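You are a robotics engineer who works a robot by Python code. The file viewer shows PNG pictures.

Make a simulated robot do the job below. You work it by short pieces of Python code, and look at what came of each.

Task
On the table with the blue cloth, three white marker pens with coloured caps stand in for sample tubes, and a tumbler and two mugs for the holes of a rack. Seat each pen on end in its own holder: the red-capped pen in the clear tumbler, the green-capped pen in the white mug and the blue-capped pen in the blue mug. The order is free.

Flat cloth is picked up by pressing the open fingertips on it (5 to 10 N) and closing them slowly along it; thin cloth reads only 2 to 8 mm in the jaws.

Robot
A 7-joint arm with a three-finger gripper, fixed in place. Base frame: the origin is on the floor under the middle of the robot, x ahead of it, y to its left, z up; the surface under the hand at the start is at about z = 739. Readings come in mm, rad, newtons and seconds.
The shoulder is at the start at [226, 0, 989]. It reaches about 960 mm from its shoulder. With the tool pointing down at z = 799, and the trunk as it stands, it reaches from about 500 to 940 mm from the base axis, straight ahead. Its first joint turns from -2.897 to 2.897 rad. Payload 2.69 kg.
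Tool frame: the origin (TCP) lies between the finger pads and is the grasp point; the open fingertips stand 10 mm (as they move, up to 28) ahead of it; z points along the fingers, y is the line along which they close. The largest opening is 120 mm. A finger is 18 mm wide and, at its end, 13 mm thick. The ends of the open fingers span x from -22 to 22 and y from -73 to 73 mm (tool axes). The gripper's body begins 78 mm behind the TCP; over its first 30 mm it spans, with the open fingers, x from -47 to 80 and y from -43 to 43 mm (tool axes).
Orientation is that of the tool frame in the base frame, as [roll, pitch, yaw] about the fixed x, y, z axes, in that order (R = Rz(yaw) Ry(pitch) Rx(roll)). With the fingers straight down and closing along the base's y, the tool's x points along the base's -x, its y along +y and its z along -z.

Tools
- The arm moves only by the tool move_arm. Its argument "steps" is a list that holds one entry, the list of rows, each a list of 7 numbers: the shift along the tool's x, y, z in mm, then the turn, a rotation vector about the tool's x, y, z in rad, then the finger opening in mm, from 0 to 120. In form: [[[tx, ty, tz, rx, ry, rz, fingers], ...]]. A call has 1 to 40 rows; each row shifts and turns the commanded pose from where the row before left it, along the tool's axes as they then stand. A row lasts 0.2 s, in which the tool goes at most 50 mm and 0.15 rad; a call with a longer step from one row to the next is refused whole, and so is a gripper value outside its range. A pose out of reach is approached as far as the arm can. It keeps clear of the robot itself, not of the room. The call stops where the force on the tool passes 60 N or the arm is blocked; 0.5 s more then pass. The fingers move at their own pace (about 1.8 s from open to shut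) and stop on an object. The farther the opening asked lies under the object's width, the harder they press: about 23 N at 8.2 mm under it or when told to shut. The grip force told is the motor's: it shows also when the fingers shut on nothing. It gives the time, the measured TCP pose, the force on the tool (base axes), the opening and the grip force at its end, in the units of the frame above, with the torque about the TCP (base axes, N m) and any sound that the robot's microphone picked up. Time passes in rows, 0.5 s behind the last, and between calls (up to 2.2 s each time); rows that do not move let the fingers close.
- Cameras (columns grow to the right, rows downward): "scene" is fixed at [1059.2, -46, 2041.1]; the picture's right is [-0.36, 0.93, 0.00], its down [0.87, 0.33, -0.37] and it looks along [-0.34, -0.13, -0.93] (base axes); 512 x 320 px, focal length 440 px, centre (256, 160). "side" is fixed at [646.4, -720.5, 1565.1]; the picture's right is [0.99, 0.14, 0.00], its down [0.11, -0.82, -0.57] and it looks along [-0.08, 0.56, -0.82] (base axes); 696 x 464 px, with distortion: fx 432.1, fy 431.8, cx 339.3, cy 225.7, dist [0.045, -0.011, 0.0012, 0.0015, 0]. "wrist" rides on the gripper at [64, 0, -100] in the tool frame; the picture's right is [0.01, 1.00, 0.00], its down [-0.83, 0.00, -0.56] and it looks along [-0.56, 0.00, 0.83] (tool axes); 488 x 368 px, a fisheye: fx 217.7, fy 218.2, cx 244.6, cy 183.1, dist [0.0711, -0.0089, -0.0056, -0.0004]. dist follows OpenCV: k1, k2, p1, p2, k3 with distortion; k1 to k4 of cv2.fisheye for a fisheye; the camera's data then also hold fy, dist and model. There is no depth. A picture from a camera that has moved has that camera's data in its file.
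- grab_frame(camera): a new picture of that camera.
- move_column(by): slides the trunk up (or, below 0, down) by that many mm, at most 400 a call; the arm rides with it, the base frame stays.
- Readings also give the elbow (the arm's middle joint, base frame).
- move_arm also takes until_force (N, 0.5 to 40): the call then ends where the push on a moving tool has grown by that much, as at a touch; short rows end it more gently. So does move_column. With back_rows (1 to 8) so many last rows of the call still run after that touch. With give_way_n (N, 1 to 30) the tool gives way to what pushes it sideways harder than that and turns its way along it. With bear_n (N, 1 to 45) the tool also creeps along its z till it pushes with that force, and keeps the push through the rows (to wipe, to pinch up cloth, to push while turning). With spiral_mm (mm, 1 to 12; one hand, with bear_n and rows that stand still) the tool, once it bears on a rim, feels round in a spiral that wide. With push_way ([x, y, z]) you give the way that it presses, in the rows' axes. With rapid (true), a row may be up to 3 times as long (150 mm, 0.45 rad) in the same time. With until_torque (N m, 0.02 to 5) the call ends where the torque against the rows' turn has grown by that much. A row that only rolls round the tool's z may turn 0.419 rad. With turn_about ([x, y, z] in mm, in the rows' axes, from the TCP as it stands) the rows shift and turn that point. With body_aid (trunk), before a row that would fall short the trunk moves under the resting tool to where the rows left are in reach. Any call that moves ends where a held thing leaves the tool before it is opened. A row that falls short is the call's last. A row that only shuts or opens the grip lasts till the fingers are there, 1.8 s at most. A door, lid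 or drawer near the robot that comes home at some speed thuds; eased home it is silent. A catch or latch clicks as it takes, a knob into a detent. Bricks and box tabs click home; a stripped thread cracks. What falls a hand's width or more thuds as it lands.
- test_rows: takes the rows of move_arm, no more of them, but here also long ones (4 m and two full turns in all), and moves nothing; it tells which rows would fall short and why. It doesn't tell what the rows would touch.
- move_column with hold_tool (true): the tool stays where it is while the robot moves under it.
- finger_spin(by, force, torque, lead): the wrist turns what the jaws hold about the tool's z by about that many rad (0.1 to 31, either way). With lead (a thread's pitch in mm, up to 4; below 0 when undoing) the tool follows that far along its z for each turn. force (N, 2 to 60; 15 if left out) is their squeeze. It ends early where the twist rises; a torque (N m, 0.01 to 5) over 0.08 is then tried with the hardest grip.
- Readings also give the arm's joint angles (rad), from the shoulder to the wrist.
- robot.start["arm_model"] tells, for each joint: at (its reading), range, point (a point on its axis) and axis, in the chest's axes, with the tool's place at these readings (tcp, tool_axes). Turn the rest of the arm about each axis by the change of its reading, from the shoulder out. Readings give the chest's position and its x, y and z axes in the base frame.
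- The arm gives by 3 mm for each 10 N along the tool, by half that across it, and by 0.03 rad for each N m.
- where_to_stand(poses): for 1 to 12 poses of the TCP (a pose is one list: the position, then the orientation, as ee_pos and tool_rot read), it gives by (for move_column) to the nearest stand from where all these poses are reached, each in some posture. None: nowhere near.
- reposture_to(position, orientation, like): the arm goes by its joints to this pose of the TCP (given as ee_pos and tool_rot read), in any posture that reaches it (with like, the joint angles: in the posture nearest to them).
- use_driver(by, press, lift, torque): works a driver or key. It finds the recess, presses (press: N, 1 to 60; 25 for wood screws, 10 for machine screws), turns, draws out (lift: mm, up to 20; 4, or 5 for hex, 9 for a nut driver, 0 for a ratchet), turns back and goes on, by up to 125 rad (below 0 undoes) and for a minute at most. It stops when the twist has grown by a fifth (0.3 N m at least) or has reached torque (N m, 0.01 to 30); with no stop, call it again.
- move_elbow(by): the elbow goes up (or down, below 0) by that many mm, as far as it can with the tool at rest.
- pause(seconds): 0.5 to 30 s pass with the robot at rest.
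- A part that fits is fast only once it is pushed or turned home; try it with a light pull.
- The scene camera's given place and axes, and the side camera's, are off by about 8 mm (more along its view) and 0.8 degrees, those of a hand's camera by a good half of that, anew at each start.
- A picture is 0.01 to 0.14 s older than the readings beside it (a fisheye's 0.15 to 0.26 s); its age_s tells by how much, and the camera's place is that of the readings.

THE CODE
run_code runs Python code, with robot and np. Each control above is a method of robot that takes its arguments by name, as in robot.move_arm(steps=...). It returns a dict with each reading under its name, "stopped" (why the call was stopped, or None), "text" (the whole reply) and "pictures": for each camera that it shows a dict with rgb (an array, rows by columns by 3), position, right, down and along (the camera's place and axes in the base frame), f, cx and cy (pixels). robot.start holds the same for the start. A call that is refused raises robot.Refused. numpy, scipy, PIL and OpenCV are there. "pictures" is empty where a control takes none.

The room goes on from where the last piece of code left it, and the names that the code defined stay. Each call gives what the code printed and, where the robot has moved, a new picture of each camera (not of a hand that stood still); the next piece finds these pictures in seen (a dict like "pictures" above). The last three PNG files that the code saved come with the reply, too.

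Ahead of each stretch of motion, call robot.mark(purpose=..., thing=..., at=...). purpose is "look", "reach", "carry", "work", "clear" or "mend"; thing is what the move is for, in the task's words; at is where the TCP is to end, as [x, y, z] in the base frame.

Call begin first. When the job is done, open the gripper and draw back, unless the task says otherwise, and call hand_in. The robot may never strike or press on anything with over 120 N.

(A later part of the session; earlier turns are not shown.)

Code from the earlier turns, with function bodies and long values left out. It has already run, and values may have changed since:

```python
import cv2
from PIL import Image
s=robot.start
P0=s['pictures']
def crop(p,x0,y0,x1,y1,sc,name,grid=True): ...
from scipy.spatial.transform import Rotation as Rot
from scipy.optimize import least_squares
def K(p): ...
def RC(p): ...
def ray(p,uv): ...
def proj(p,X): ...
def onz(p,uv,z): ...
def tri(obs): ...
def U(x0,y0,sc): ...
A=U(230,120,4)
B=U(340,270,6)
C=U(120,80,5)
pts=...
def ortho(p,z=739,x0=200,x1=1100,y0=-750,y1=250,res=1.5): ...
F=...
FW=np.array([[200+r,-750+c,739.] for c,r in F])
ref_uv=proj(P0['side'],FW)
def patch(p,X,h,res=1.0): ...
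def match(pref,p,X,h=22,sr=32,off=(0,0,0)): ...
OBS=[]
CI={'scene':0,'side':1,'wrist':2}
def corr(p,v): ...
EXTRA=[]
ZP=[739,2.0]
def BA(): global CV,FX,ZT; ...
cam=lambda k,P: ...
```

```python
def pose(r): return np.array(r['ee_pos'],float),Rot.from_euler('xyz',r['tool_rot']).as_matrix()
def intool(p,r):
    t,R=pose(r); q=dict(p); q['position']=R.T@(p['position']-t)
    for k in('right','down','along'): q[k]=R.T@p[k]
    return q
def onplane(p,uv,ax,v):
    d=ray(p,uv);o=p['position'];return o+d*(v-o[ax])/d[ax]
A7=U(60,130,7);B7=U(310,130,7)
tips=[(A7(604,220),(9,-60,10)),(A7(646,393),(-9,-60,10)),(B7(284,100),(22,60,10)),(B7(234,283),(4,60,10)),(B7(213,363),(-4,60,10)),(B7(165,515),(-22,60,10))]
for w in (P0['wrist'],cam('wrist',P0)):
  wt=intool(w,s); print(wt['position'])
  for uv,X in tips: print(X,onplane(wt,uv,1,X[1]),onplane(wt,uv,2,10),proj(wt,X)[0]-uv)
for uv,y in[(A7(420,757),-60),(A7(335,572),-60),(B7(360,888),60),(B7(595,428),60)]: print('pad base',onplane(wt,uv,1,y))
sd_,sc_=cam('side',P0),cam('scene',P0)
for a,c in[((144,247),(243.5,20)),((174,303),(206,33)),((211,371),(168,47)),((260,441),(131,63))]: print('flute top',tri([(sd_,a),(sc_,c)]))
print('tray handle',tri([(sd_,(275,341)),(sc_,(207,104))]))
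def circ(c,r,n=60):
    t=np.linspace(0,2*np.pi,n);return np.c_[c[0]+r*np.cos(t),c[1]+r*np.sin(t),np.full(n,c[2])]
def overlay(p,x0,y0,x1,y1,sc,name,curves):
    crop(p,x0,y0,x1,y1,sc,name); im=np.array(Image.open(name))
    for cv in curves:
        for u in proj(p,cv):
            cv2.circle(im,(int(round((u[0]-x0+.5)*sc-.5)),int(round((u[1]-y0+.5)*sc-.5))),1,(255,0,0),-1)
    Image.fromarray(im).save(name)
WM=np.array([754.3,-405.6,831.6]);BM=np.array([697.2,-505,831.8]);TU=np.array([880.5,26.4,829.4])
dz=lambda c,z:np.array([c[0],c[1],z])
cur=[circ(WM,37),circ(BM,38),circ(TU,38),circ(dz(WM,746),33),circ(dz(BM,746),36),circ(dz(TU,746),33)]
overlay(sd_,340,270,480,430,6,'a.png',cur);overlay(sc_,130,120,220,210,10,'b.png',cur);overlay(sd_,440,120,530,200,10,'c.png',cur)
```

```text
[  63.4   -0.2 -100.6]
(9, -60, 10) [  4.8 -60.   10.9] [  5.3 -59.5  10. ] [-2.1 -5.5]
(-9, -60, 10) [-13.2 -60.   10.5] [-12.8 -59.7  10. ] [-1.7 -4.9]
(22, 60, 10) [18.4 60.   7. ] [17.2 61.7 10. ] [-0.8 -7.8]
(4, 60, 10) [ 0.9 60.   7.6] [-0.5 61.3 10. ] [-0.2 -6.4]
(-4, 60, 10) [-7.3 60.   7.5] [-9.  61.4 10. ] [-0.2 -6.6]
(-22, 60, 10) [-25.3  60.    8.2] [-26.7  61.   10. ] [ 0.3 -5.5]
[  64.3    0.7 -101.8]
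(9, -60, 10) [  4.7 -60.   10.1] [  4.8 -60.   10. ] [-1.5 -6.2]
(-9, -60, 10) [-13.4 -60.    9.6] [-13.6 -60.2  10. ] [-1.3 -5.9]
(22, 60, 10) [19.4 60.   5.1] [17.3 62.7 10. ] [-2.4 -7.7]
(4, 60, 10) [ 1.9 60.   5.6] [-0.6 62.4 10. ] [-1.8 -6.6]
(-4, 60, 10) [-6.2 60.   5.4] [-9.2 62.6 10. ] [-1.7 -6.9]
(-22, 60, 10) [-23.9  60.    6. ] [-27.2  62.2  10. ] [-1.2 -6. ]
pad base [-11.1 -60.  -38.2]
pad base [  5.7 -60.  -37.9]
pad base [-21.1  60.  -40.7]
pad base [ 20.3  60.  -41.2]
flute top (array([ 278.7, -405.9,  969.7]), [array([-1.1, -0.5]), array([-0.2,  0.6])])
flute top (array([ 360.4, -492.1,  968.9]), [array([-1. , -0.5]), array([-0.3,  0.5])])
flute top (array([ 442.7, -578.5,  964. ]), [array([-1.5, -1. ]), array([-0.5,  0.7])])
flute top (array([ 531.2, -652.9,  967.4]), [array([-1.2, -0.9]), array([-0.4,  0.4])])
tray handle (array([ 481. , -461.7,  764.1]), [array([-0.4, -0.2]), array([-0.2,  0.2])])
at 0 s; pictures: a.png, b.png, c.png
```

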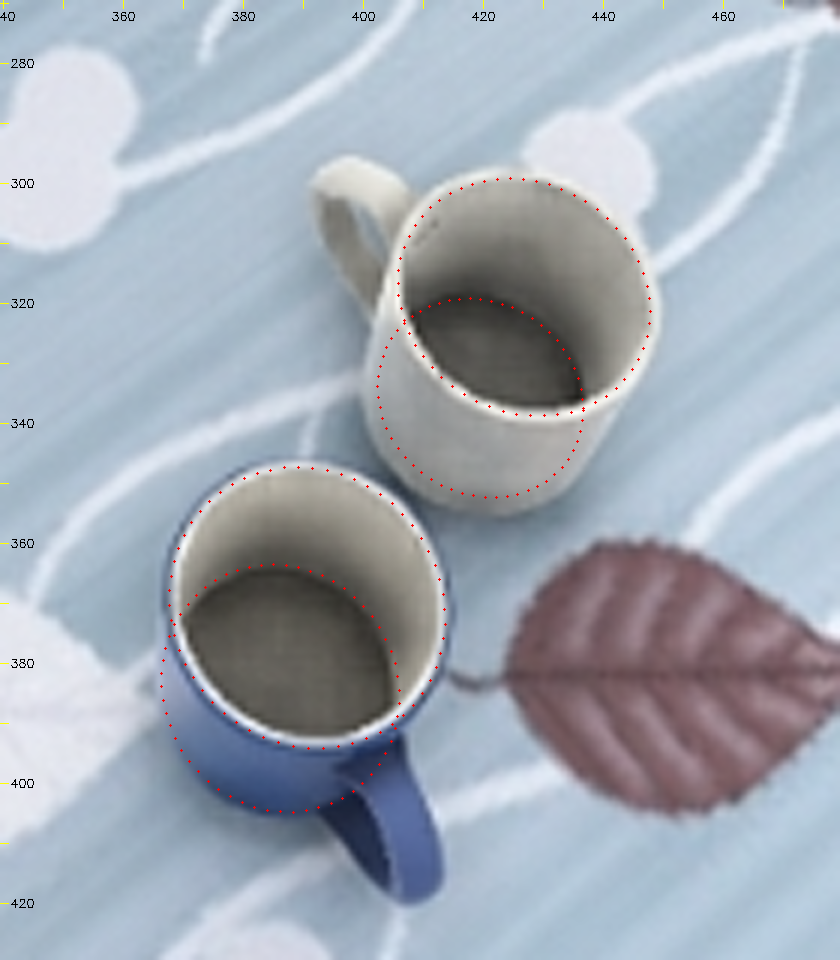

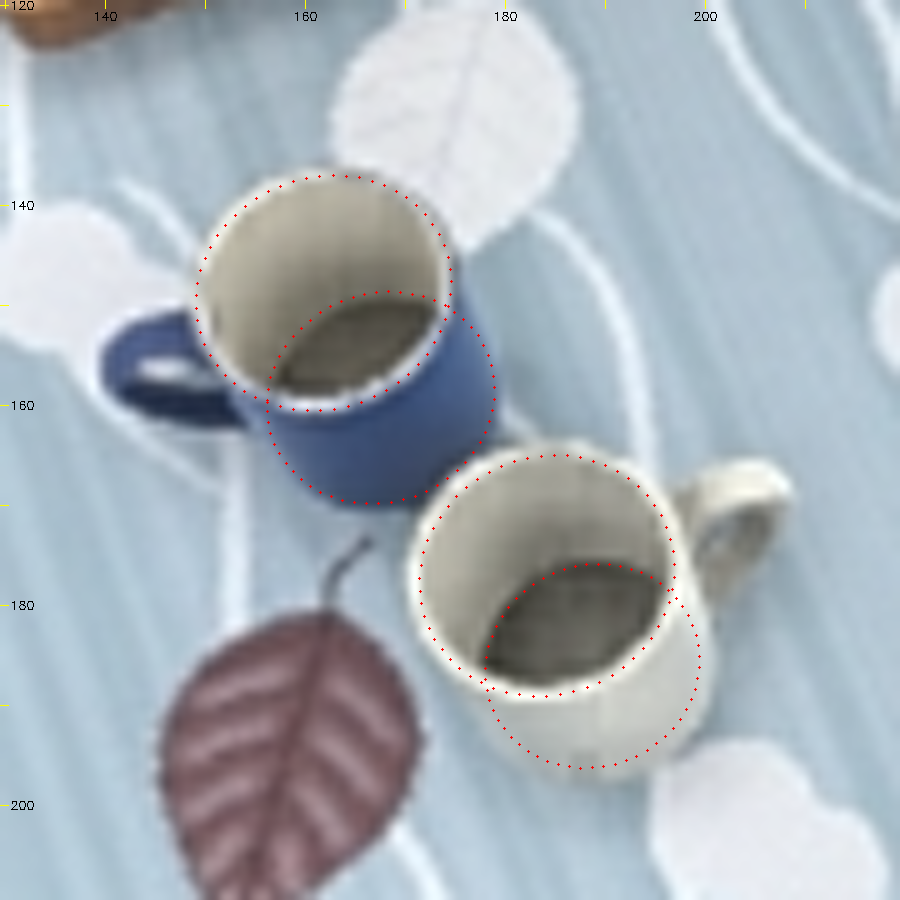

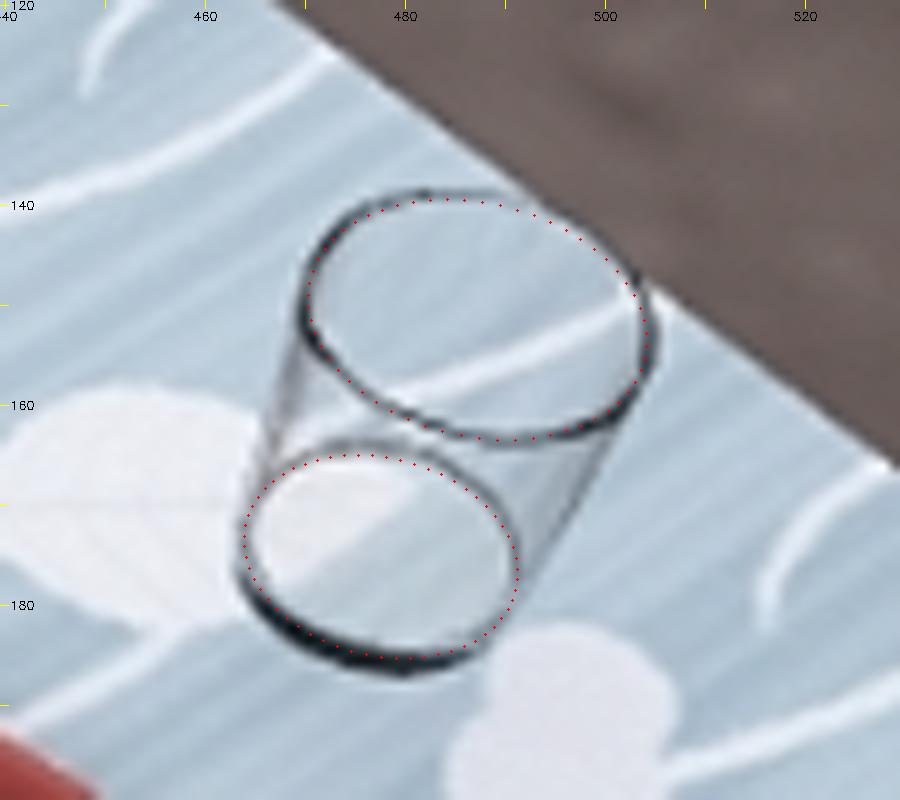

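```python
t0,R0=pose(s)
for uv,X in tips: EXTRA.append(('wrist',P0['wrist'],t0+R0@np.array(X,float),np.array(uv),1.5))
BA()
def measure():
    global M3
    M3={k:tri([(cam('side',P0),a),(cam('scene',P0),c)])[0] for k,(a,c) in pts.items()}
    for k,v in M3.items():
        if 'leaf' not in k: print(k,v)
measure()
Z=np.array([0,0,1.]); unit=lambda v:np.array(v,float)/np.linalg.norm(v)
def frame(x,z):
    z=unit(z);x=unit(x-z*(x@z));return np.c_[x,np.cross(z,x),z]
def grasp_pose(tail,cap,sign,g=123,zt=None):
    a=tail-cap;a[2]=0;a=unit(a); mid=(tail+cap)/2
    p=mid-a*(g-70);p[2]=(ZT if zt is None else zt)+30
    return p,frame(sign*a,-Z)
def place_pose(c,az,sign,lean=15,tail_t=None,floor=746):
    h=np.array([np.cos(np.radians(az)),np.sin(np.radians(az)),0]);l=np.radians(lean)
    up=np.sin(l)*h+np.cos(l)*Z; R=frame(-sign*up,np.cos(l)*h-np.sin(l)*Z)
    tt=np.array([sign*123,0,21.]) if tail_t is None else tail_t
    return dz(c,floor+8*np.sin(l))-R@tt,R
def rows_of(start,poses,grips):
    p,R=start;out=[]
    for (q,S),g in zip(poses,grips):
        out.append([*map(float,R.T@(q-p)),*map(float,Rot.from_matrix(R.T@S).as_rotvec()),float(g)]);p,R=q,S
    return out
up=lambda P,h:(P[0]+Z*h,P[1])
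GB=grasp_pose(M3['blue_tail'],M3['blue_cap'],1);PB=place_pose(M3['bmug_rim'],-42,1)
GG=grasp_pose(M3['green_tail'],M3['green_cap'],-1);PG=place_pose(M3['wmug_rim'],-95,-1)
GR=grasp_pose(M3['red_tail'],M3['red_cap'],1);PR=place_pose(M3['tumb_rim'],-15,1)
for n,P in zip('GB PB GG PG GR PR'.split(),[GB,PB,GG,PG,GR,PR]): print(n,P[0],'wrist',P[0]-235*P[1][:,2])
seq=[up(GB,55),GB,up(GB,100),up(PB,115),PB,up(PB,70),up(GG,55),GG,up(GG,100),up(PG,115),PG,up(PG,70),up(GR,55),GR,up(GR,100),up(PR,115),PR]
print(robot.test_rows(steps=[rows_of((t0,R0),seq,[50]*len(seq))])['text'])
```

```text
rms 0.36659189703449624 max 1.6044350340362712 z 737.8830974410994 1.5938223055858913 sd pt [1.2 1.  1.  1. ]
scene [-2.7  3.   6.3] [-0.17, -0.7, -0.22]
side [-5.9  1.4  0.3] [-0.48, -0.26, -0.21]
wrist [-0.3 -4.  -1.6] [-0.23, -0.14, -0.29]
blue_tail [ 374.8 -283.1  746.5]
blue_cap [ 509.9 -316.4  747.1]
green_cap [ 519.9 -138.6  745.3]
green_tail [ 647.5 -193.6  747.7]
red_tail [689.6   3.5 744.5]
red_cap [805.5 -72.8 749.3]
spot [ 463.3 -347.3  739.4]
wmug_rim [ 751.2 -405.9  830.3]
bmug_rim [ 694.3 -505.3  830.4]
tumb_rim [877.1  26.5 827.9]
tumb_bot [875.4  25.  744. ]
GB [ 493.8 -312.4  767.9] wrist [ 493.8 -312.4 1002.9]
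PB [ 702.9 -513.   872.3] wrist [ 534.2 -361.1  933.1]
GG [ 535.  -145.1  767.9] wrist [ 535.  -145.1 1002.9]
PG [ 750.2 -417.4  872.3] wrist [ 770.  -191.3  933.1]
GR [791.8 -63.8 767.9] wrist [ 791.8  -63.8 1002.9]
PR [888.3  23.5 872.3] wrist [669.   82.2 933.1]
would fall short: row 5 (row 5: joint 2, 5 at its end (1 is at the shoulder); short by 17.0 mm and 0.0 rad; another posture of the arm reaches the last pose; with body_aid the robot looks for a place from which the rows are in reach)
at 0 s; pictures: scene, wrist, side
```

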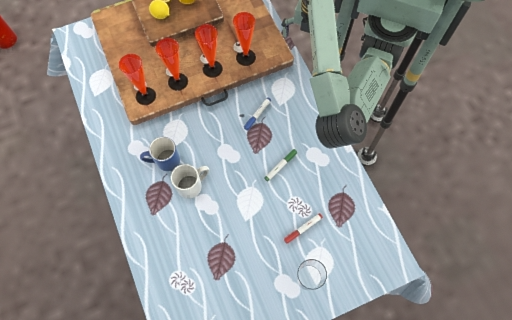

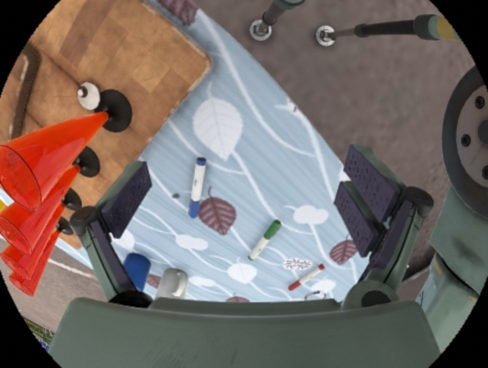

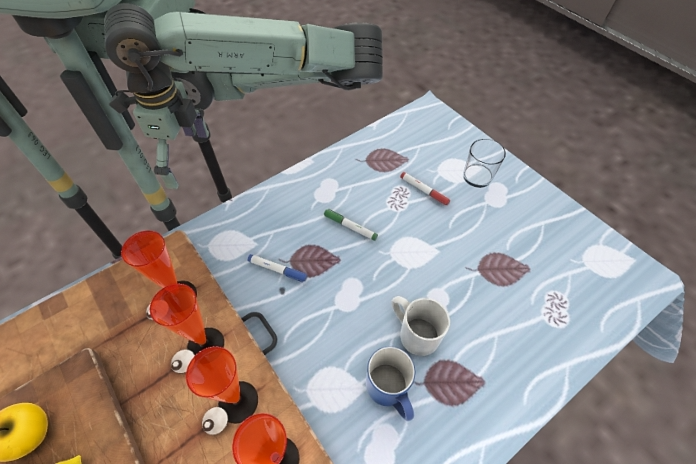

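```python
AM=s['arm_model'];Q0=np.array(AM['at']);RG=np.array(AM['range']);AP=np.array(AM['point']);AX=np.array([unit(a) for a in AM['axis']])
CH=np.array(s['chest position'])
def fk(q,ch=CH):
    R=np.eye(3);t=np.zeros(3);ps=[];ax=[]
    for i in range(7):
        ps.append(R@AP[i]+t+ch);ax.append(R@AX[i])
        Ri=Rot.from_rotvec(AX[i]*(q[i]-Q0[i])).as_matrix(); t=t+R@(AP[i]-Ri@AP[i]);R=R@Ri
    return R@np.array(AM['tcp'])+t+ch,R@np.array(AM['tool_axes']).T,np.array(ps),np.array(ax)
def ik(q,P,it=8,ch=CH):
    q=q.copy()
    for _ in range(it):
        p,R,ps,ax=fk(q,ch);e=np.r_[(P[0]-p)/300,Rot.from_matrix(P[1]@R.T).as_rotvec()]
        J=np.r_[np.cross(ax,p-ps).T/300,ax.T]
        q+=J.T@np.linalg.solve(J@J.T+1e-4*np.eye(6),e)
        if np.linalg.norm(e)<1e-4:break
    return q
def lerp(A,B,u): return A[0]+(B[0]-A[0])*u,A[1]@Rot.from_rotvec(u*Rot.from_matrix(A[1].T@B[1]).as_rotvec()).as_matrix()
def sim(q,A,seq,ch=CH):
    for B in seq:
        for u in np.linspace(0,1,25)[1:]: q=ik(q,lerp(A,B,u),ch=ch)
        print('  ',q.round(2).tolist(),'elbow',fk(q,ch)[2][3]);A=B
    return q
for az in(-80,-65,-30,-20,-10):
    PB=place_pose(M3['bmug_rim'],az,1)
    seq=[up(GB,55),GB,up(GB,100),up(PB,115),PB,up(PB,70),up(GG,55),GG,up(GG,100),up(PG,115),PG,up(PG,70),up(GR,55),GR,up(GR,100),up(PR,115),PR]
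    print(az,robot.test_rows(steps=[rows_of((t0,R0),seq,[50]*len(seq))])['text'])
    if az in(-80,-30,-10): sim(Q0,(t0,R0),seq)
```

```text
-80 every row is in reach
   [-0.14, 1.38, 1.26, 2.11, 1.58, 1.93, 1.44] elbow [583.4  14.5 932.2]
   [-0.17, 1.31, 1.38, 2.13, 1.7, 1.87, 1.47] elbow [576.8  24.8 902.5]
   [-0.11, 1.45, 1.17, 2.08, 1.48, 1.98, 1.42] elbow [586.8   5.6 958.4]
   [-0.15, 1.23, 1.09, 1.72, 1.89, 0.76, 3.12] elbow [572.4  18.6 884.7]
   [-0.2, 1.04, 1.22, 1.72, 1.96, 0.64, 3.25] elbow [543.7  30.8 817.6]
   [-0.17, 1.16, 1.14, 1.73, 1.93, 0.72, 3.16] elbow [562.4  24.2 856.8]
   [-0.66, 1.35, 1.25, 2.33, 1.51, 1.95, 1.9] elbow [526.7 189.6 921.6]
   [-0.71, 1.28, 1.4, 2.36, 1.66, 1.9, 1.94] elbow [512.5 197.7 890.2]
   [-0.62, 1.42, 1.14, 2.3, 1.39, 1.99, 1.87] elbow [536.  182.4 949.8]
   [-0.26, 1.22, 0.98, 1.48, 1.25, 1.01, 0.69] elbow [567.5  59.9 884.3]
   [-0.3, 1.03, 1.06, 1.48, 1.29, 0.97, 0.86] elbow [539.2  62.5 818. ]
   [-0.28, 1.15, 1.01, 1.49, 1.27, 0.99, 0.75] elbow [557.4  62.4 856.9]
   [-0.61, 1.46, 1.27, 1.51, 1.7, 1.86, 2.86] elbow [540.3 176.8 960. ]
   [-0.63, 1.39, 1.34, 1.53, 1.77, 1.79, 2.87] elbow [534.5 180.  931.3]
   [-0.59, 1.53, 1.22, 1.47, 1.65, 1.91, 2.86] elbow [544.3 171.8 984.7]
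   [-1.0, 1.11, 1.04, 1.98, 2.43, 1.01, 2.67] elbow [429.8 261.3 844. ]
   [-1.1, 0.88, 1.21, 1.98, 2.59, 0.85, 2.75] elbow [386.6 238.6 769.4]
-65 every row is in reach
-30 every row is in reach
   [-0.14, 1.38, 1.26, 2.11, 1.58, 1.93, 1.44] elbow [583.4  14.5 932.2]
   [-0.17, 1.31, 1.38, 2.13, 1.7, 1.87, 1.47] elbow [576.8  24.8 902.5]
   [-0.11, 1.45, 1.17, 2.08, 1.48, 1.98, 1.42] elbow [586.8   5.6 958.4]
   [0.02, 1.68, 1.5, 1.85, 2.74, 1.37, 1.66] elbow [ 583.   -44.1 1030.6]
   [0.03, 1.53, 1.68, 1.85, 2.96, 1.34, 1.53] elbow [584.8 -46.  970. ]
   [0.02, 1.62, 1.57, 1.86, 2.83, 1.36, 1.61] elbow [ 585.   -44.1 1007.2]
   [-0.69, 1.46, 1.3, 2.33, 1.46, 1.84, 1.91] elbow [524.2 202.6 959.3]
   [-0.72, 1.39, 1.45, 2.36, 1.61, 1.78, 1.93] elbow [515.6 208.4 929.3]
   [-0.67, 1.53, 1.19, 2.3, 1.35, 1.88, 1.89] elbow [529.4 196.7 985.4]
   [-0.31, 1.31, 1.1, 1.48, 1.11, 0.92, 0.73] elbow [570.8  77.3 909.9]
   [-0.34, 1.12, 1.18, 1.48, 1.16, 0.88, 0.9] elbow [547.5  79.3 842.3]
   [-0.33, 1.23, 1.14, 1.49, 1.14, 0.9, 0.79] elbow [562.8  79.8 882.5]
   [-0.62, 1.52, 1.34, 1.51, 1.63, 1.8, 2.85] elbow [538.5 182.  979.5]
   [-0.64, 1.45, 1.41, 1.53, 1.7, 1.73, 2.86] elbow [534.5 185.  951.1]
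   [-0.61, 1.59, 1.29, 1.47, 1.58, 1.85, 2.86] elbow [ 541.1  177.  1003.5]
   [-1.04, 1.18, 1.11, 1.98, 2.42, 0.96, 2.6] elbow [424.3 275.7 864.7]
   [-1.13, 0.96, 1.28, 1.98, 2.6, 0.81, 2.66] elbow [385.8 255.8 789.3]
-20 every row is in reach
-10 every row is in reach
   [-0.14, 1.38, 1.26, 2.11, 1.58, 1.93, 1.44] elbow [583.4  14.5 932.2]
   [-0.17, 1.31, 1.38, 2.13, 1.7, 1.87, 1.47] elbow [576.8  24.8 902.5]
   [-0.11, 1.45, 1.17, 2.08, 1.48, 1.98, 1.42] elbow [586.8   5.6 958.4]
   [0.23, 1.82, 1.65, 1.67, 2.62, 1.67, 1.44] elbow [ 558.3 -115.3 1075.2]
   [0.26, 1.67, 1.81, 1.67, 2.77, 1.66, 1.29] elbow [ 564.5 -125.9 1017. ]
   [0.24, 1.77, 1.71, 1.68, 2.68, 1.67, 1.38] elbow [ 562.1 -118.7 1053.1]
   [-0.69, 1.46, 1.3, 2.33, 1.46, 1.84, 1.91] elbow [524.2 202.4 958.8]
   [-0.72, 1.39, 1.45, 2.36, 1.61, 1.78, 1.93] elbow [515.6 208.3 928.8]
   [-0.67, 1.52, 1.19, 2.3, 1.35, 1.88, 1.89] elbow [529.5 196.6 984.9]
   [-0.31, 1.31, 1.1, 1.48, 1.12, 0.92, 0.73] elbow [570.7  77.1 909.6]
   [-0.34, 1.12, 1.18, 1.48, 1.17, 0.88, 0.9] elbow [547.4  79.1 842. ]
   [-0.33, 1.23, 1.13, 1.49, 1.14, 0.9, 0.79] elbow [562.7  79.6 882.1]
   [-0.62, 1.52, 1.34, 1.51, 1.63, 1.8, 2.85] elbow [538.5 181.9 979.2]
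   [-0.64, 1.45, 1.41, 1.53, 1.7, 1.73, 2.86] elbow [534.6 184.9 950.8]
   [-0.61, 1.58, 1.29, 1.47, 1.58, 1.85, 2.86] elbow [ 541.1  176.9 1003.2]
   [-1.04, 1.18, 1.11, 1.98, 2.42, 0.96, 2.6] elbow [424.3 275.5 864.4]
   [-1.13, 0.96, 1.28, 1.98, 2.6, 0.81, 2.66] elbow [385.8 255.6 789. ]
at 0 s; pictures: scene, wrist, side
```

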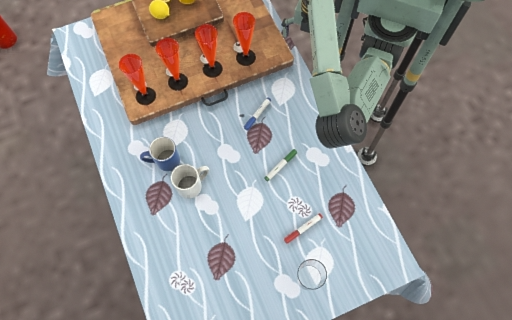

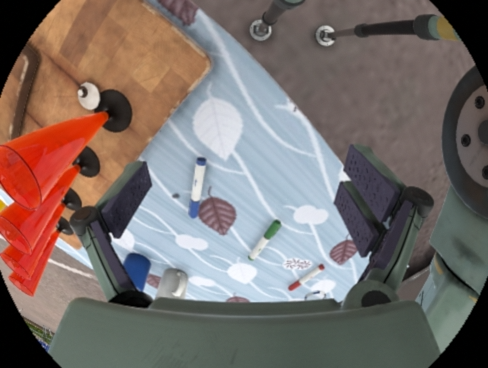

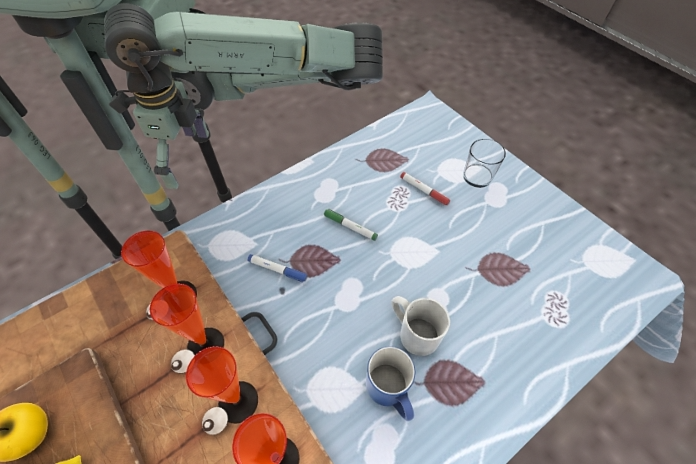

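```python
from math import comb
CUR=(t0,R0);LAST=s;GRIP=120
def bez(ps,u):
    n=len(ps)-1;return sum(comb(n,i)*u**i*(1-u)**(n-i)*np.array(p,float) for i,p in enumerate(ps))
def ss(u,a=0,b=1):
    u=np.clip((u-a)/(b-a),0,1);return u*u*(3-2*u)
def timed(fn,vmax=36,wmax=0.12,ramp=2.5):
    us=np.linspace(0,1,401);Ps=[fn(u) for u in us]
    d=[np.hypot(np.linalg.norm(b[0]-a[0])/vmax,Rot.from_matrix(a[1].T@b[1]).magnitude()/wmax) for a,b in zip(Ps,Ps[1:])]
    c=np.r_[0,np.cumsum(d)];n=max(2,int(np.ceil(c[-1]+ramp)))
    k=np.arange(n)+.5;v=np.minimum(1,np.minimum(k,n-k)/ramp)
    uu=np.interp(np.cumsum(v)/v.sum()*c[-1],c,us);uu[-1]=1
    return [fn(u) for u in uu]
def curve(A,B,ctrl=(),rot=(0,1),**kw):
    return timed(lambda u:(bez([A[0],*ctrl,B[0]],u),lerp(A,B,ss(u,*rot))[1]),**kw)
def go(poses,grips,**kw):
    global CUR,LAST,GRIP
    if np.isscalar(grips): grips=[grips]*len(poses)
    r=robot.move_arm(steps=[rows_of(CUR,poses,grips)],**kw)
    LAST=r;GRIP=grips[-1];m=pose(r);print(r['text'])
    print('err',m[0]-poses[-1][0],np.degrees(Rot.from_matrix(m[1]@poses[-1][1].T).as_rotvec()))
    CUR=m if r['stopped'] else poses[-1]
    return r
T=up(GB,50)
path=curve(CUR,T,[T[0]+np.array([-15,10,90])])
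print(len(path),robot.test_rows(steps=[rows_of(CUR,path,[50]*len(path))])['text'])
robot.mark(purpose='reach',thing='blue-capped pen',at=GB[0].tolist())
r=go(path,np.maximum(46,np.linspace(108,30,len(path))))
```

```text
12 every row is in reach
time_s: 2.9
ee_pos: [493.5, -311.9, 817.6]
tool_rot: [3.141, 0.002, 2.9]
force: [-0.4, 0.3, -0.7]
moment: [0.0, -0.02, 0.01]
gripper_width: 45.7
grip_force: 0.2
joint angles: [-0.201, 1.663, 1.445, 2.112, 1.428, 1.632, 1.463]
elbow: [586.6, 34.6, 1026.6]
joints allow a turn about the tool's z of: [1.571, -4.538]
trunk travel left (down, up): [-566.0, 47.0]
chest position: [126.4, -0.7, 988.0]
chest axes: [[1.0, 0.0, 0.0], [0.0, 1.0, -0.0001], [0.0, 0.0001, 1.0]]
err [-0.3  0.5 -0.3] [ 0.  -0.1 -0. ]
at 3 s; pictures: scene, wrist, side
```

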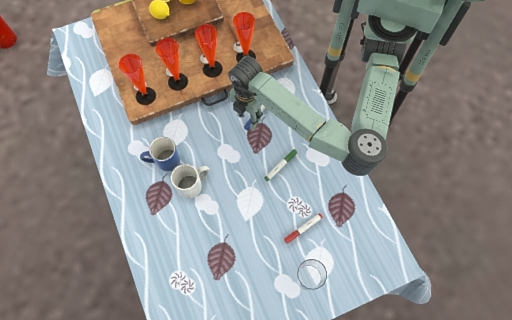

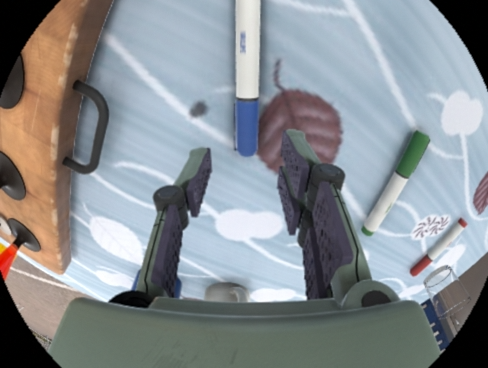

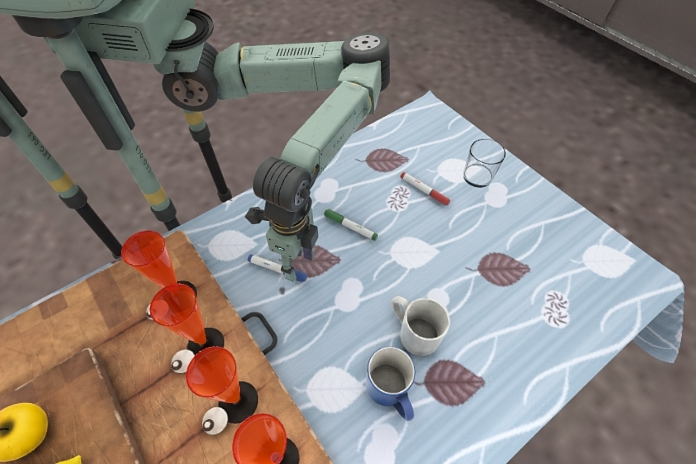

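```python
P1=dict(seen);r1=LAST
def addview(P,thr=0.93):
    w=cam('wrist',P);ok=[]
    for i,X in enumerate(FX):
        X=onz(cam('side',P0),ref_uv[i],ZT)
        u=proj(w,X)[0]
        if not(25<u[0]<463 and 15<u[1]<350) or np.linalg.norm(X-w['position'])>3*(w['position'][2]-ZT):continue
        uv,mx,d=match(cam('side',P0),w,X,sr=8)
        if mx>thr: OBS.append(('wrist',P['wrist'],i,uv));ok.append((i,d[:2].round(1).tolist()))
    print(ok)
addview(P1);BA();measure()
def penlines(tail,cap,p,r=9):
    a=unit(cap-tail);out=[]
    for u in np.linspace(0,1,30):
        X=tail+(cap-tail)*u;n=unit(np.cross(a,X-p['position']));out+=[X+n*r,X-n*r]
    e1=unit(np.cross(a,[.1,.2,1]));e2=np.cross(a,e1)
    for X in(tail,cap): out+=[X+r*(np.cos(t)*e1+np.sin(t)*e2) for t in np.linspace(0,6.28,20)]
    return np.array(out)
w=cam('wrist',P1)
overlay(w,170,0,330,200,5,'a.png',[penlines(M3['blue_tail'],M3['blue_cap'],w)])
crop(P1['side'],230,140,350,300,6,'b.png')
overlay(w,340,110,488,330,5,'c.png',[penlines(M3['green_tail'],M3['green_cap'],w),penlines(M3['red_tail'],M3['red_cap'],w),circ(M3['tumb_rim'],38)])
```

```text
[(4, [0.4, 1.1]), (6, [-0.2, 1.7]), (7, [-0.0, 1.9]), (8, [-0.0, 1.9]), (16, [-0.3, 2.0]), (17, [-0.3, 2.1]), (21, [-0.7, 2.1]), (31, [1.2, 1.1]), (34, [-0.3, 1.4])]
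rms 0.36290886122813626 max 1.6602422794398801 z 738.1507680754214 1.0468210333013894 sd pt [0.8 0.8 0.8 0.8]
scene [-1.6  3.1  6.4] [-0.18, -0.71, -0.36]
side [-4.5  0.6  1.1] [-0.46, -0.34, -0.33]
wrist [-0.5 -4.1 -1.5] [-0.26, -0.08, -0.33]
blue_tail [ 375.  -282.4  746.7]
blue_cap [ 510.2 -315.3  747.3]
green_cap [ 519.8 -137.6  745.5]
green_tail [ 647.5 -192.3  747.9]
red_tail [689.    4.8 744.9]
red_cap [805.1 -71.2 749.6]
spot [ 463.7 -346.4  739.6]
wmug_rim [ 751.6 -404.3  830.5]
bmug_rim [ 695.  -503.7  830.6]
tumb_rim [876.5  28.2 828.2]
tumb_bot [874.8  26.8 744.3]
at 3 s; pictures: a.png, b.png, c.png
```

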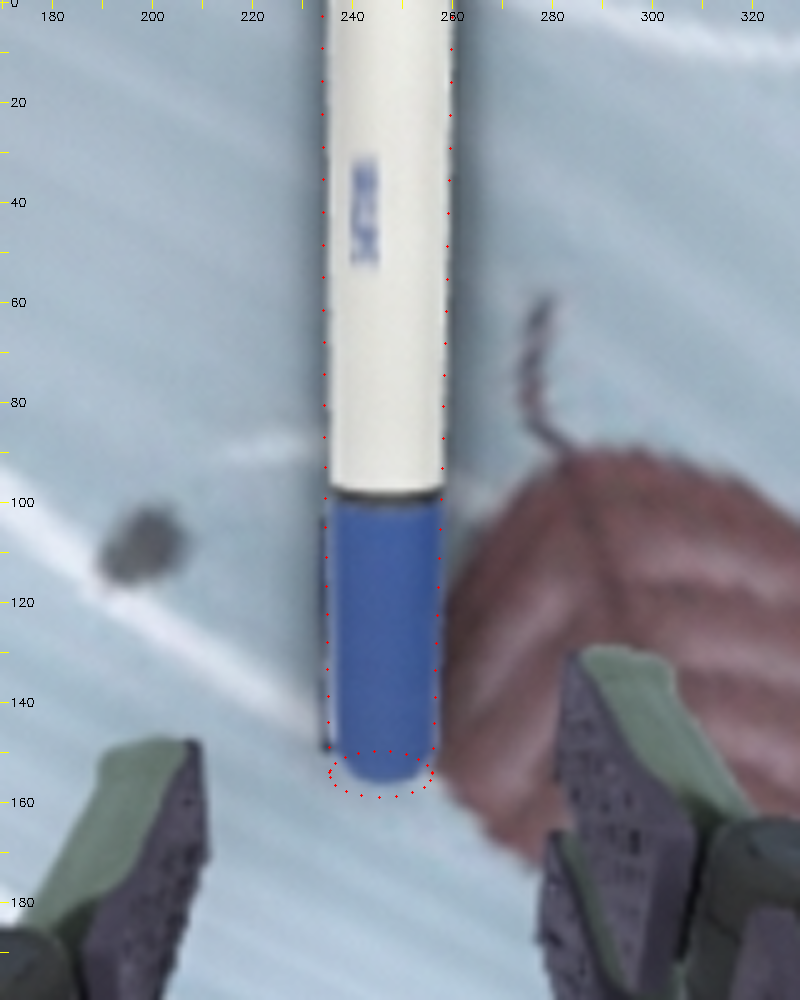

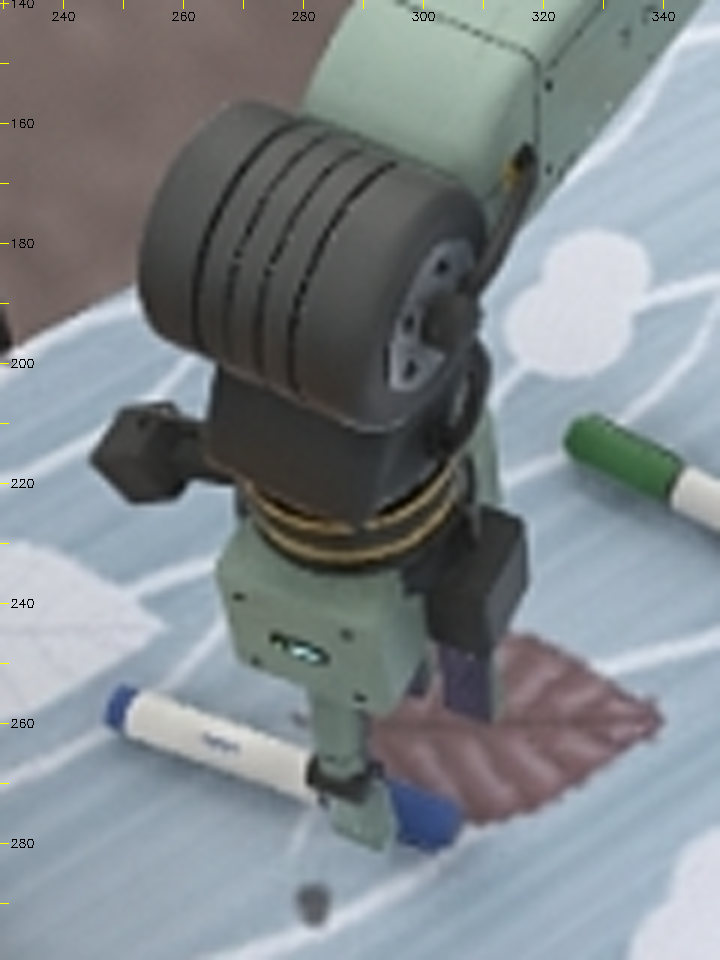

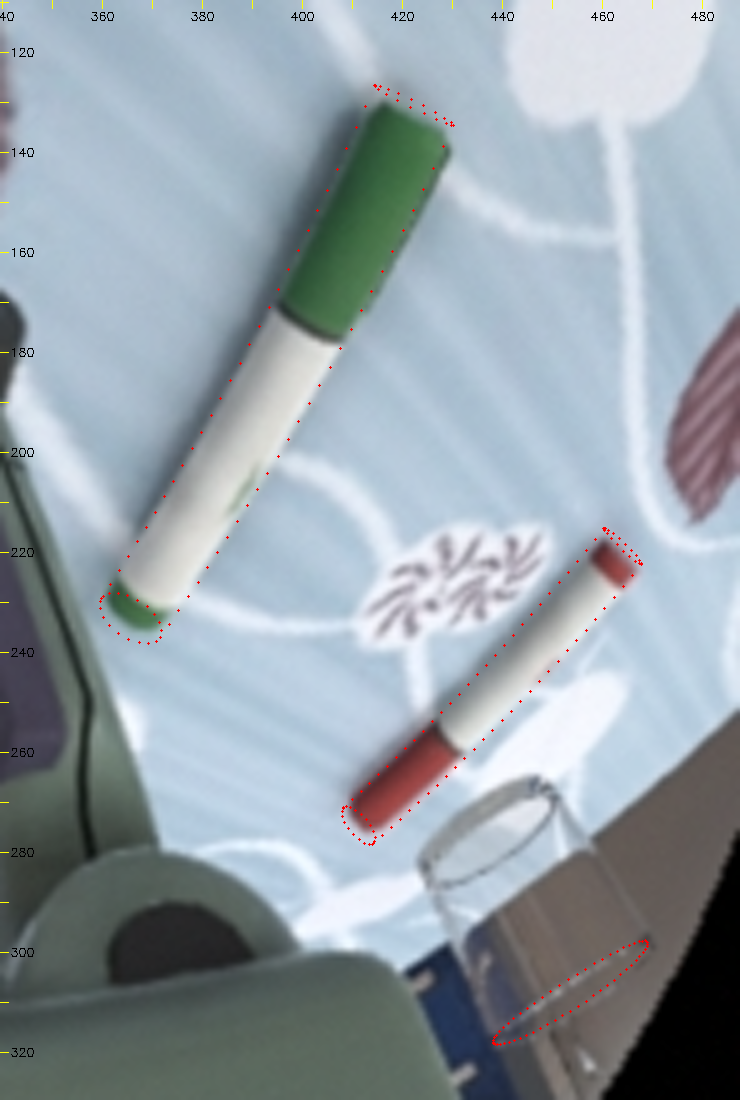

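```python
wt=intool(cam('wrist',P1),r1);D=U(170,0,5);print(wt['position'])
for uv,x,y in[(D(198,740),9,-23),(D(209,857),-9,-23),(D(567,651),22,23),(D(548,831),-4,23),(D(539,935),-22,23)]: print(onplane(wt,uv,0,x))
GB=grasp_pose(M3['blue_tail'],M3['blue_cap'],1);print(GB[0],CUR[0])
```

```text
[  67.8   -0.2 -100.7]
[  9.  -23.3  27.3]
[ -9.  -23.1  27.9]
[22.  23.3 26.6]
[-4.  23.3 27.4]
[-22.   23.8  28.6]
[ 494.1 -311.4  768.2] [ 493.8 -312.4  817.9]
at 3 s; pictures: none, as the robot has not moved
```

```python
path=curve(CUR,GB,vmax=16,ramp=2)
r=go(path+[GB,GB],[46]*len(path)+[46,5])
```

```text
time_s: 5.3
ee_pos: [496.9, -310.4, 768.8]
tool_rot: [3.142, 0.0, 2.908]
force: [-0.4, 0.1, 2.7]
mean force: [-0.03, 0.19, 2.74]
moment: [0.02, 0.03, -0.01]
gripper_width: 20.5
grip_force: 23.3
joint angles: [-0.208, 1.607, 1.55, 2.128, 1.531, 1.569, 1.456]
elbow: [586.1, 38.6, 1003.7]
joints allow a turn about the tool's z of: [1.396, -4.363]
trunk travel left (down, up): [-566.0, 47.0]
chest position: [126.3, -0.6, 988.0]
chest axes: [[1.0, 0.0, 0.0001], [0.0, 1.0, -0.0001], [-0.0001, 0.0001, 1.0]]
err [2.8 1.  0.6] [-0.   0.   0.3]
at 5 s; pictures: scene, wrist, side
```

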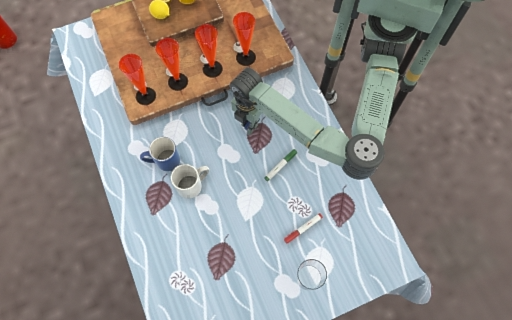

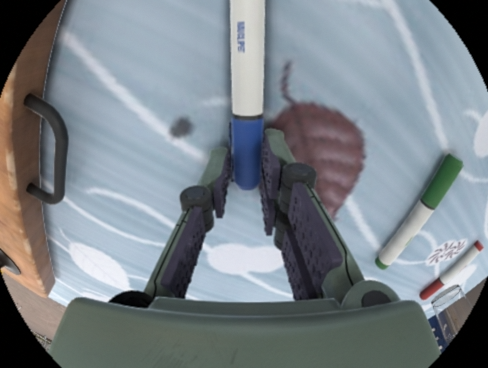

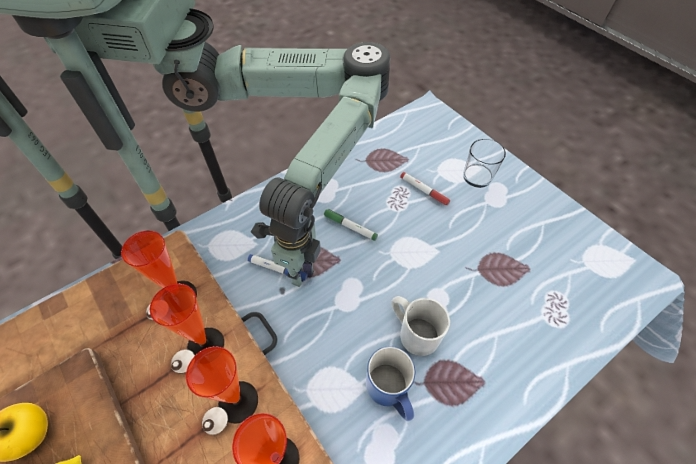

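```python
P2=dict(seen);r2=LAST
def short(tail,cap,L=135):
    a=cap-tail;a[2]=0;a=unit(a);m=dz((tail+cap)/2,ZT+9);return m-a*L/2,m+a*L/2
bt,bc=short(M3['blue_tail'],M3['blue_cap'])
t,R=pose(r2);TT=R.T@(bt-t);CT=R.T@(bc-t);print(TT,CT)
w=cam('wrist',P2);overlay(w,160,0,340,260,4,'a.png',[penlines(bt,bc,w)])
sd_=cam('side',P2);overlay(sd_,230,220,340,300,8,'b.png',[penlines(bt,bc,sd_)])
FL=np.array([[276,-406],[358,-492],[440,-578],[529,-652]])
def report(path,tail=None):
    for p,R in path:
        wr=p-235*R[:,2]
        print(p,'wrist',wr,'flute',np.linalg.norm(FL-wr[:2],axis=1).min().round(),'' if tail is None else p+R@tail)
CUR=pose(r2)
for az in(-40,-35,-30):
    PB=place_pose(M3['bmug_rim'],az,1,tail_t=TT,floor=745);T=up(PB,112)
    path=curve(CUR,T,[CUR[0]+Z*130,T[0]+np.array([-70,70,15])],rot=(.1,1))
    full=path+[PB,up(PB,-6)]
    print(az,len(path),robot.test_rows(steps=[rows_of(CUR,full,[5]*len(full))])['text'])
report(path,TT)
```

```text
[123.   -1.   21.6] [-12.   -1.7  21.6]
-40 20 would fall short: row 22 (row 22: joint 2, 5 at its end (1 is at the shoulder); short by 6.0 mm and 0.0 rad; another posture of the arm reaches the last pose; with body_aid the robot looks for a place from which the rows are in reach)
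-35 19 every row is in reach
-30 19 every row is in reach
[ 497.  -310.5  775.9] wrist [ 497.1 -310.4 1010.9] flute 229.0 [ 377.2 -283.   754.2]
[ 499.  -312.4  796.9] wrist [ 499.1 -312.3 1031.9] flute 228.0 [ 379.2 -284.9  775.2]
[ 507.  -319.8  829.6] wrist [ 503.  -318.1 1064.6] flute 226.0 [ 387.7 -292.   805.7]
[ 517.5 -329.6  855.1] wrist [ 499.6 -322.2 1089.3] flute 221.0 [ 400.1 -301.   823.5]
[ 528.5 -339.8  875.1] wrist [ 493.  -324.9 1106.9] flute 215.0 [ 414.3 -310.6  833.8]
[ 539.6 -350.2  891.6] wrist [ 485.3 -327.  1119. ] flute 208.0 [ 429.8 -320.6  840. ]
[ 550.8 -360.7  905.8] wrist [ 477.5 -328.6 1126.8] flute 202.0 [ 446.5 -331.2  843.9]
[ 562.2 -371.4  918.4] wrist [ 470.3 -330.2 1130.7] flute 197.0 [ 464.3 -342.4  846.5]
[ 573.7 -382.2  929.6] wrist [ 464.1 -331.8 1131.3] flute 192.0 [ 483.3 -354.3  848.2]
[ 585.5 -393.3  939.8] wrist [ 459.2 -333.7 1128.8] flute 188.0 [ 503.4 -366.9  849.6]
[ 597.6 -404.7  949.1] wrist [ 455.9 -336.1 1123.5] flute 184.0 [ 524.5 -380.3  850.9]
[ 610.1 -416.6  957.5] wrist [ 454.7 -339.2 1115.8] flute 181.0 [ 546.6 -394.5  852.3]
[ 623.1 -428.9  965.1] wrist [ 455.7 -343.2 1106. ] flute 178.0 [ 569.7 -409.7  853.9]
[ 636.7 -441.9  971.8] wrist [ 459.2 -348.5 1094.3] flute 176.0 [ 593.7 -425.9  855.7]
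[ 651.3 -455.9  977.7] wrist [ 465.8 -355.4 1081.1] flute 174.0 [ 618.8 -443.3  857.8]
[ 667.5 -471.5  982.3] wrist [ 475.9 -364.8 1066.9] flute 173.0 [ 645.1 -462.3  859.8]
[ 686.4 -489.9  984.9] wrist [ 491.  -378.3 1052.6] flute 175.0 [ 672.8 -484.   860.9]
[ 700.1 -503.4  984.3] wrist [ 503.6 -390.1 1045.7] flute 178.0 [ 689.8 -498.7  860. ]
[ 705.  -508.3  983.4] wrist [ 508.4 -394.8 1044.3] flute 179.0 [ 695.  -503.7  859.1]
at 5 s; pictures: scene, wrist, side, a.png, b.png
```

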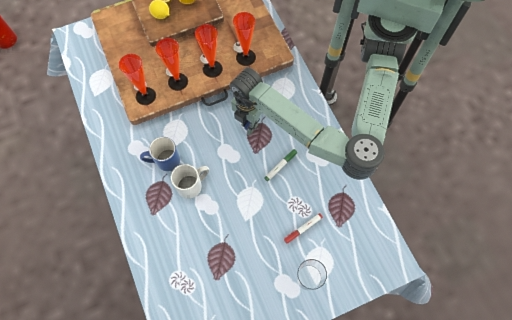

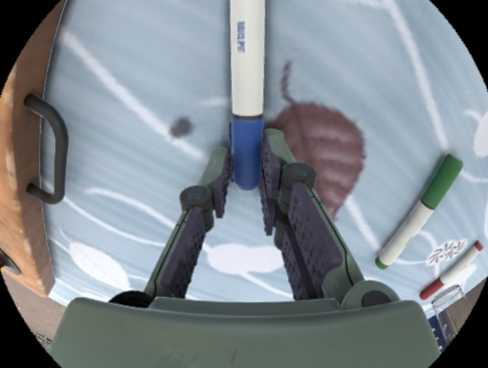

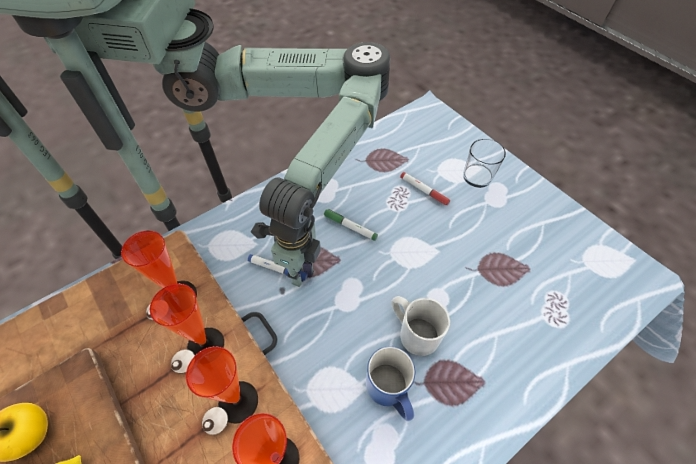

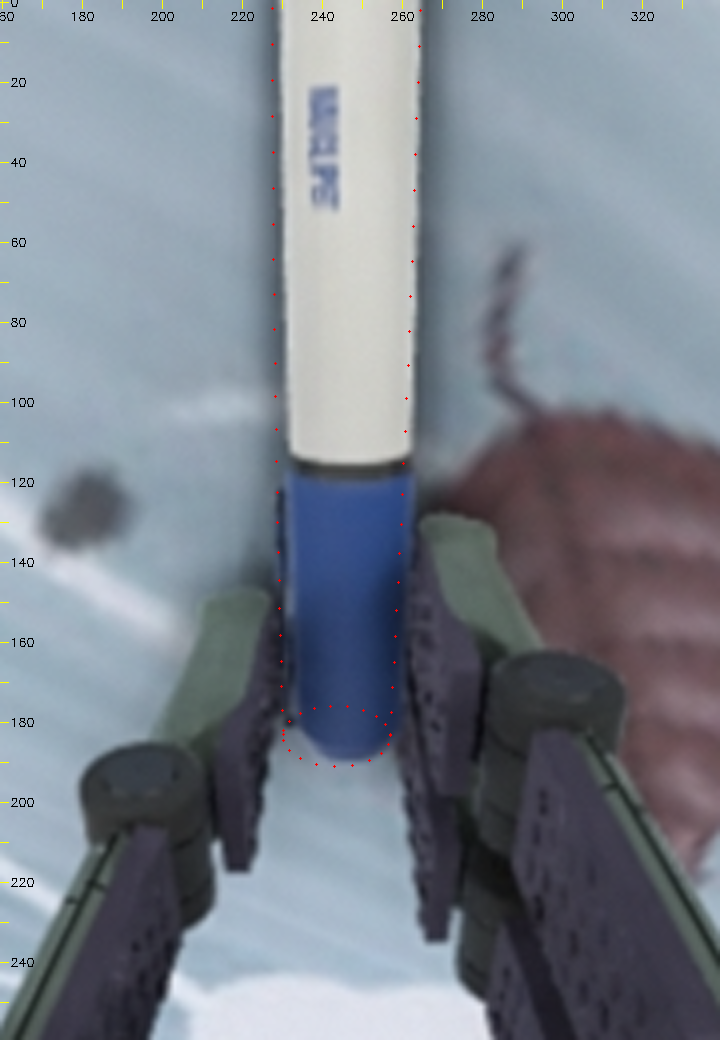

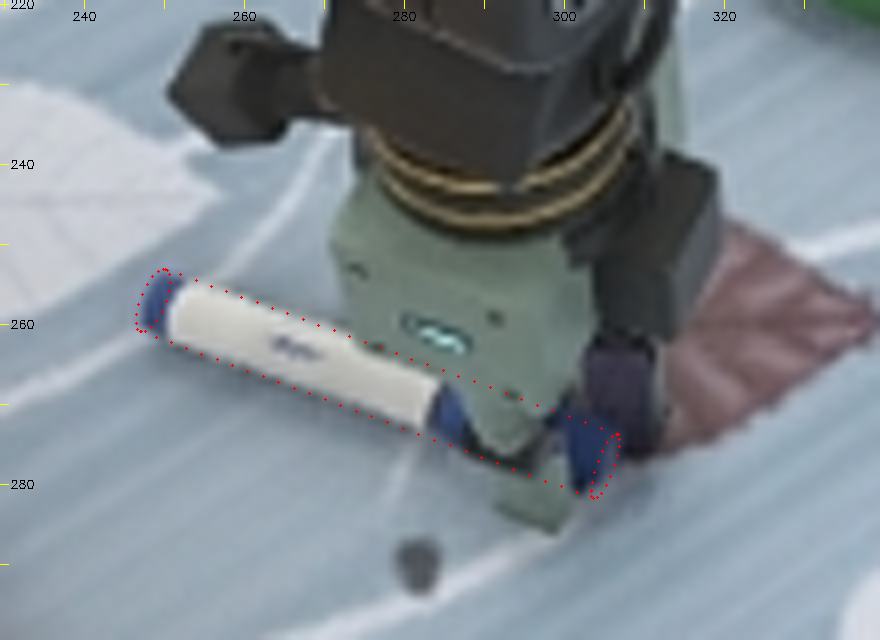

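```python
CUR=GB;TT[1]=0
PB=place_pose(M3['bmug_rim'],-30,1,tail_t=TT,floor=745);T=up(PB,112)
path=curve(CUR,T,[CUR[0]+Z*130,T[0]+np.array([-70,70,15])],rot=(.1,1))
robot.mark(purpose='carry',thing='blue-capped pen to the blue mug',at=PB[0].tolist())
r=go(path,5)
```

```text
time_s: 9.7
ee_pos: [704.3, -508.4, 984.2]
tool_rot: [3.131, 1.308, 2.611]
force: [0.5, 0.0, -0.2]
moment: [-0.01, 0.0, -0.01]
gripper_width: 20.5
grip_force: 23.4
joint angles: [0.019, 1.862, 1.646, 1.854, 2.646, 1.295, 1.489]
elbow: [568.6, -42.2, 1092.4]
joints allow a turn about the tool's z of: [1.745, -4.887]
trunk travel left (down, up): [-566.0, 47.0]
chest position: [126.4, -0.7, 988.5]
chest axes: [[1.0, 0.0, 0.0], [0.0, 1.0, 0.0], [0.0, 0.0, 1.0]]
err [-0.2  0.8  0.8] [ 0.2 -0.   0.2]
at 10 s; pictures: scene, wrist, side
```

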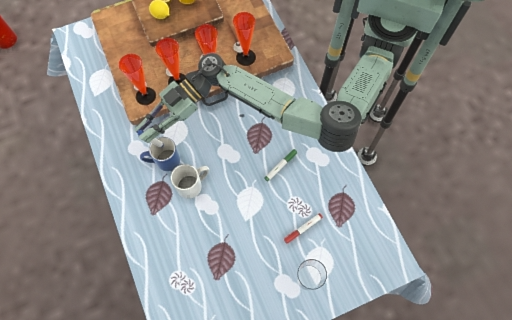

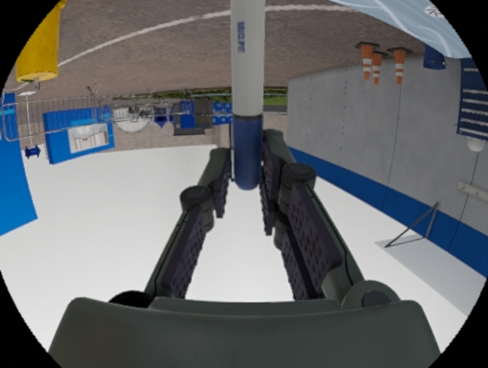

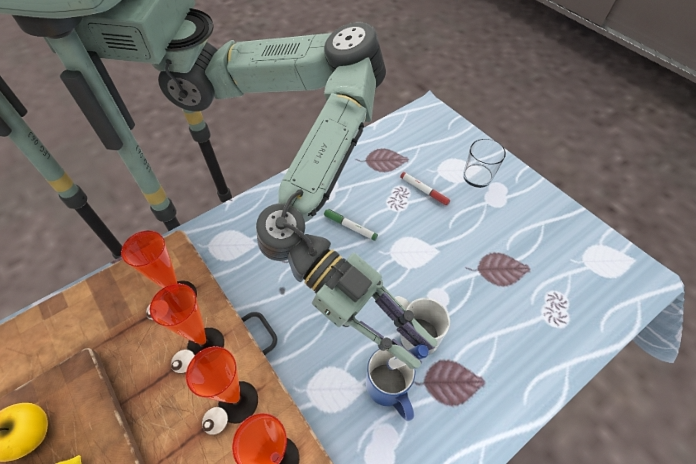

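```python
P3=dict(seen);r3=LAST;t,R=pose(r3);CT[1]=0
sd_=cam('side',P3);overlay(sd_,350,310,460,430,7,'a.png',[penlines(t+R@TT,t+R@CT,sd_),circ(M3['bmug_rim'],36)])
sc_=cam('scene',P3);overlay(sc_,120,100,210,190,9,'b.png',[penlines(t+R@TT,t+R@CT,sc_),circ(M3['bmug_rim'],36)])
print(t+R@TT)
```

```text
[ 694.9 -502.6  859.8]
at 10 s; pictures: a.png, b.png
```

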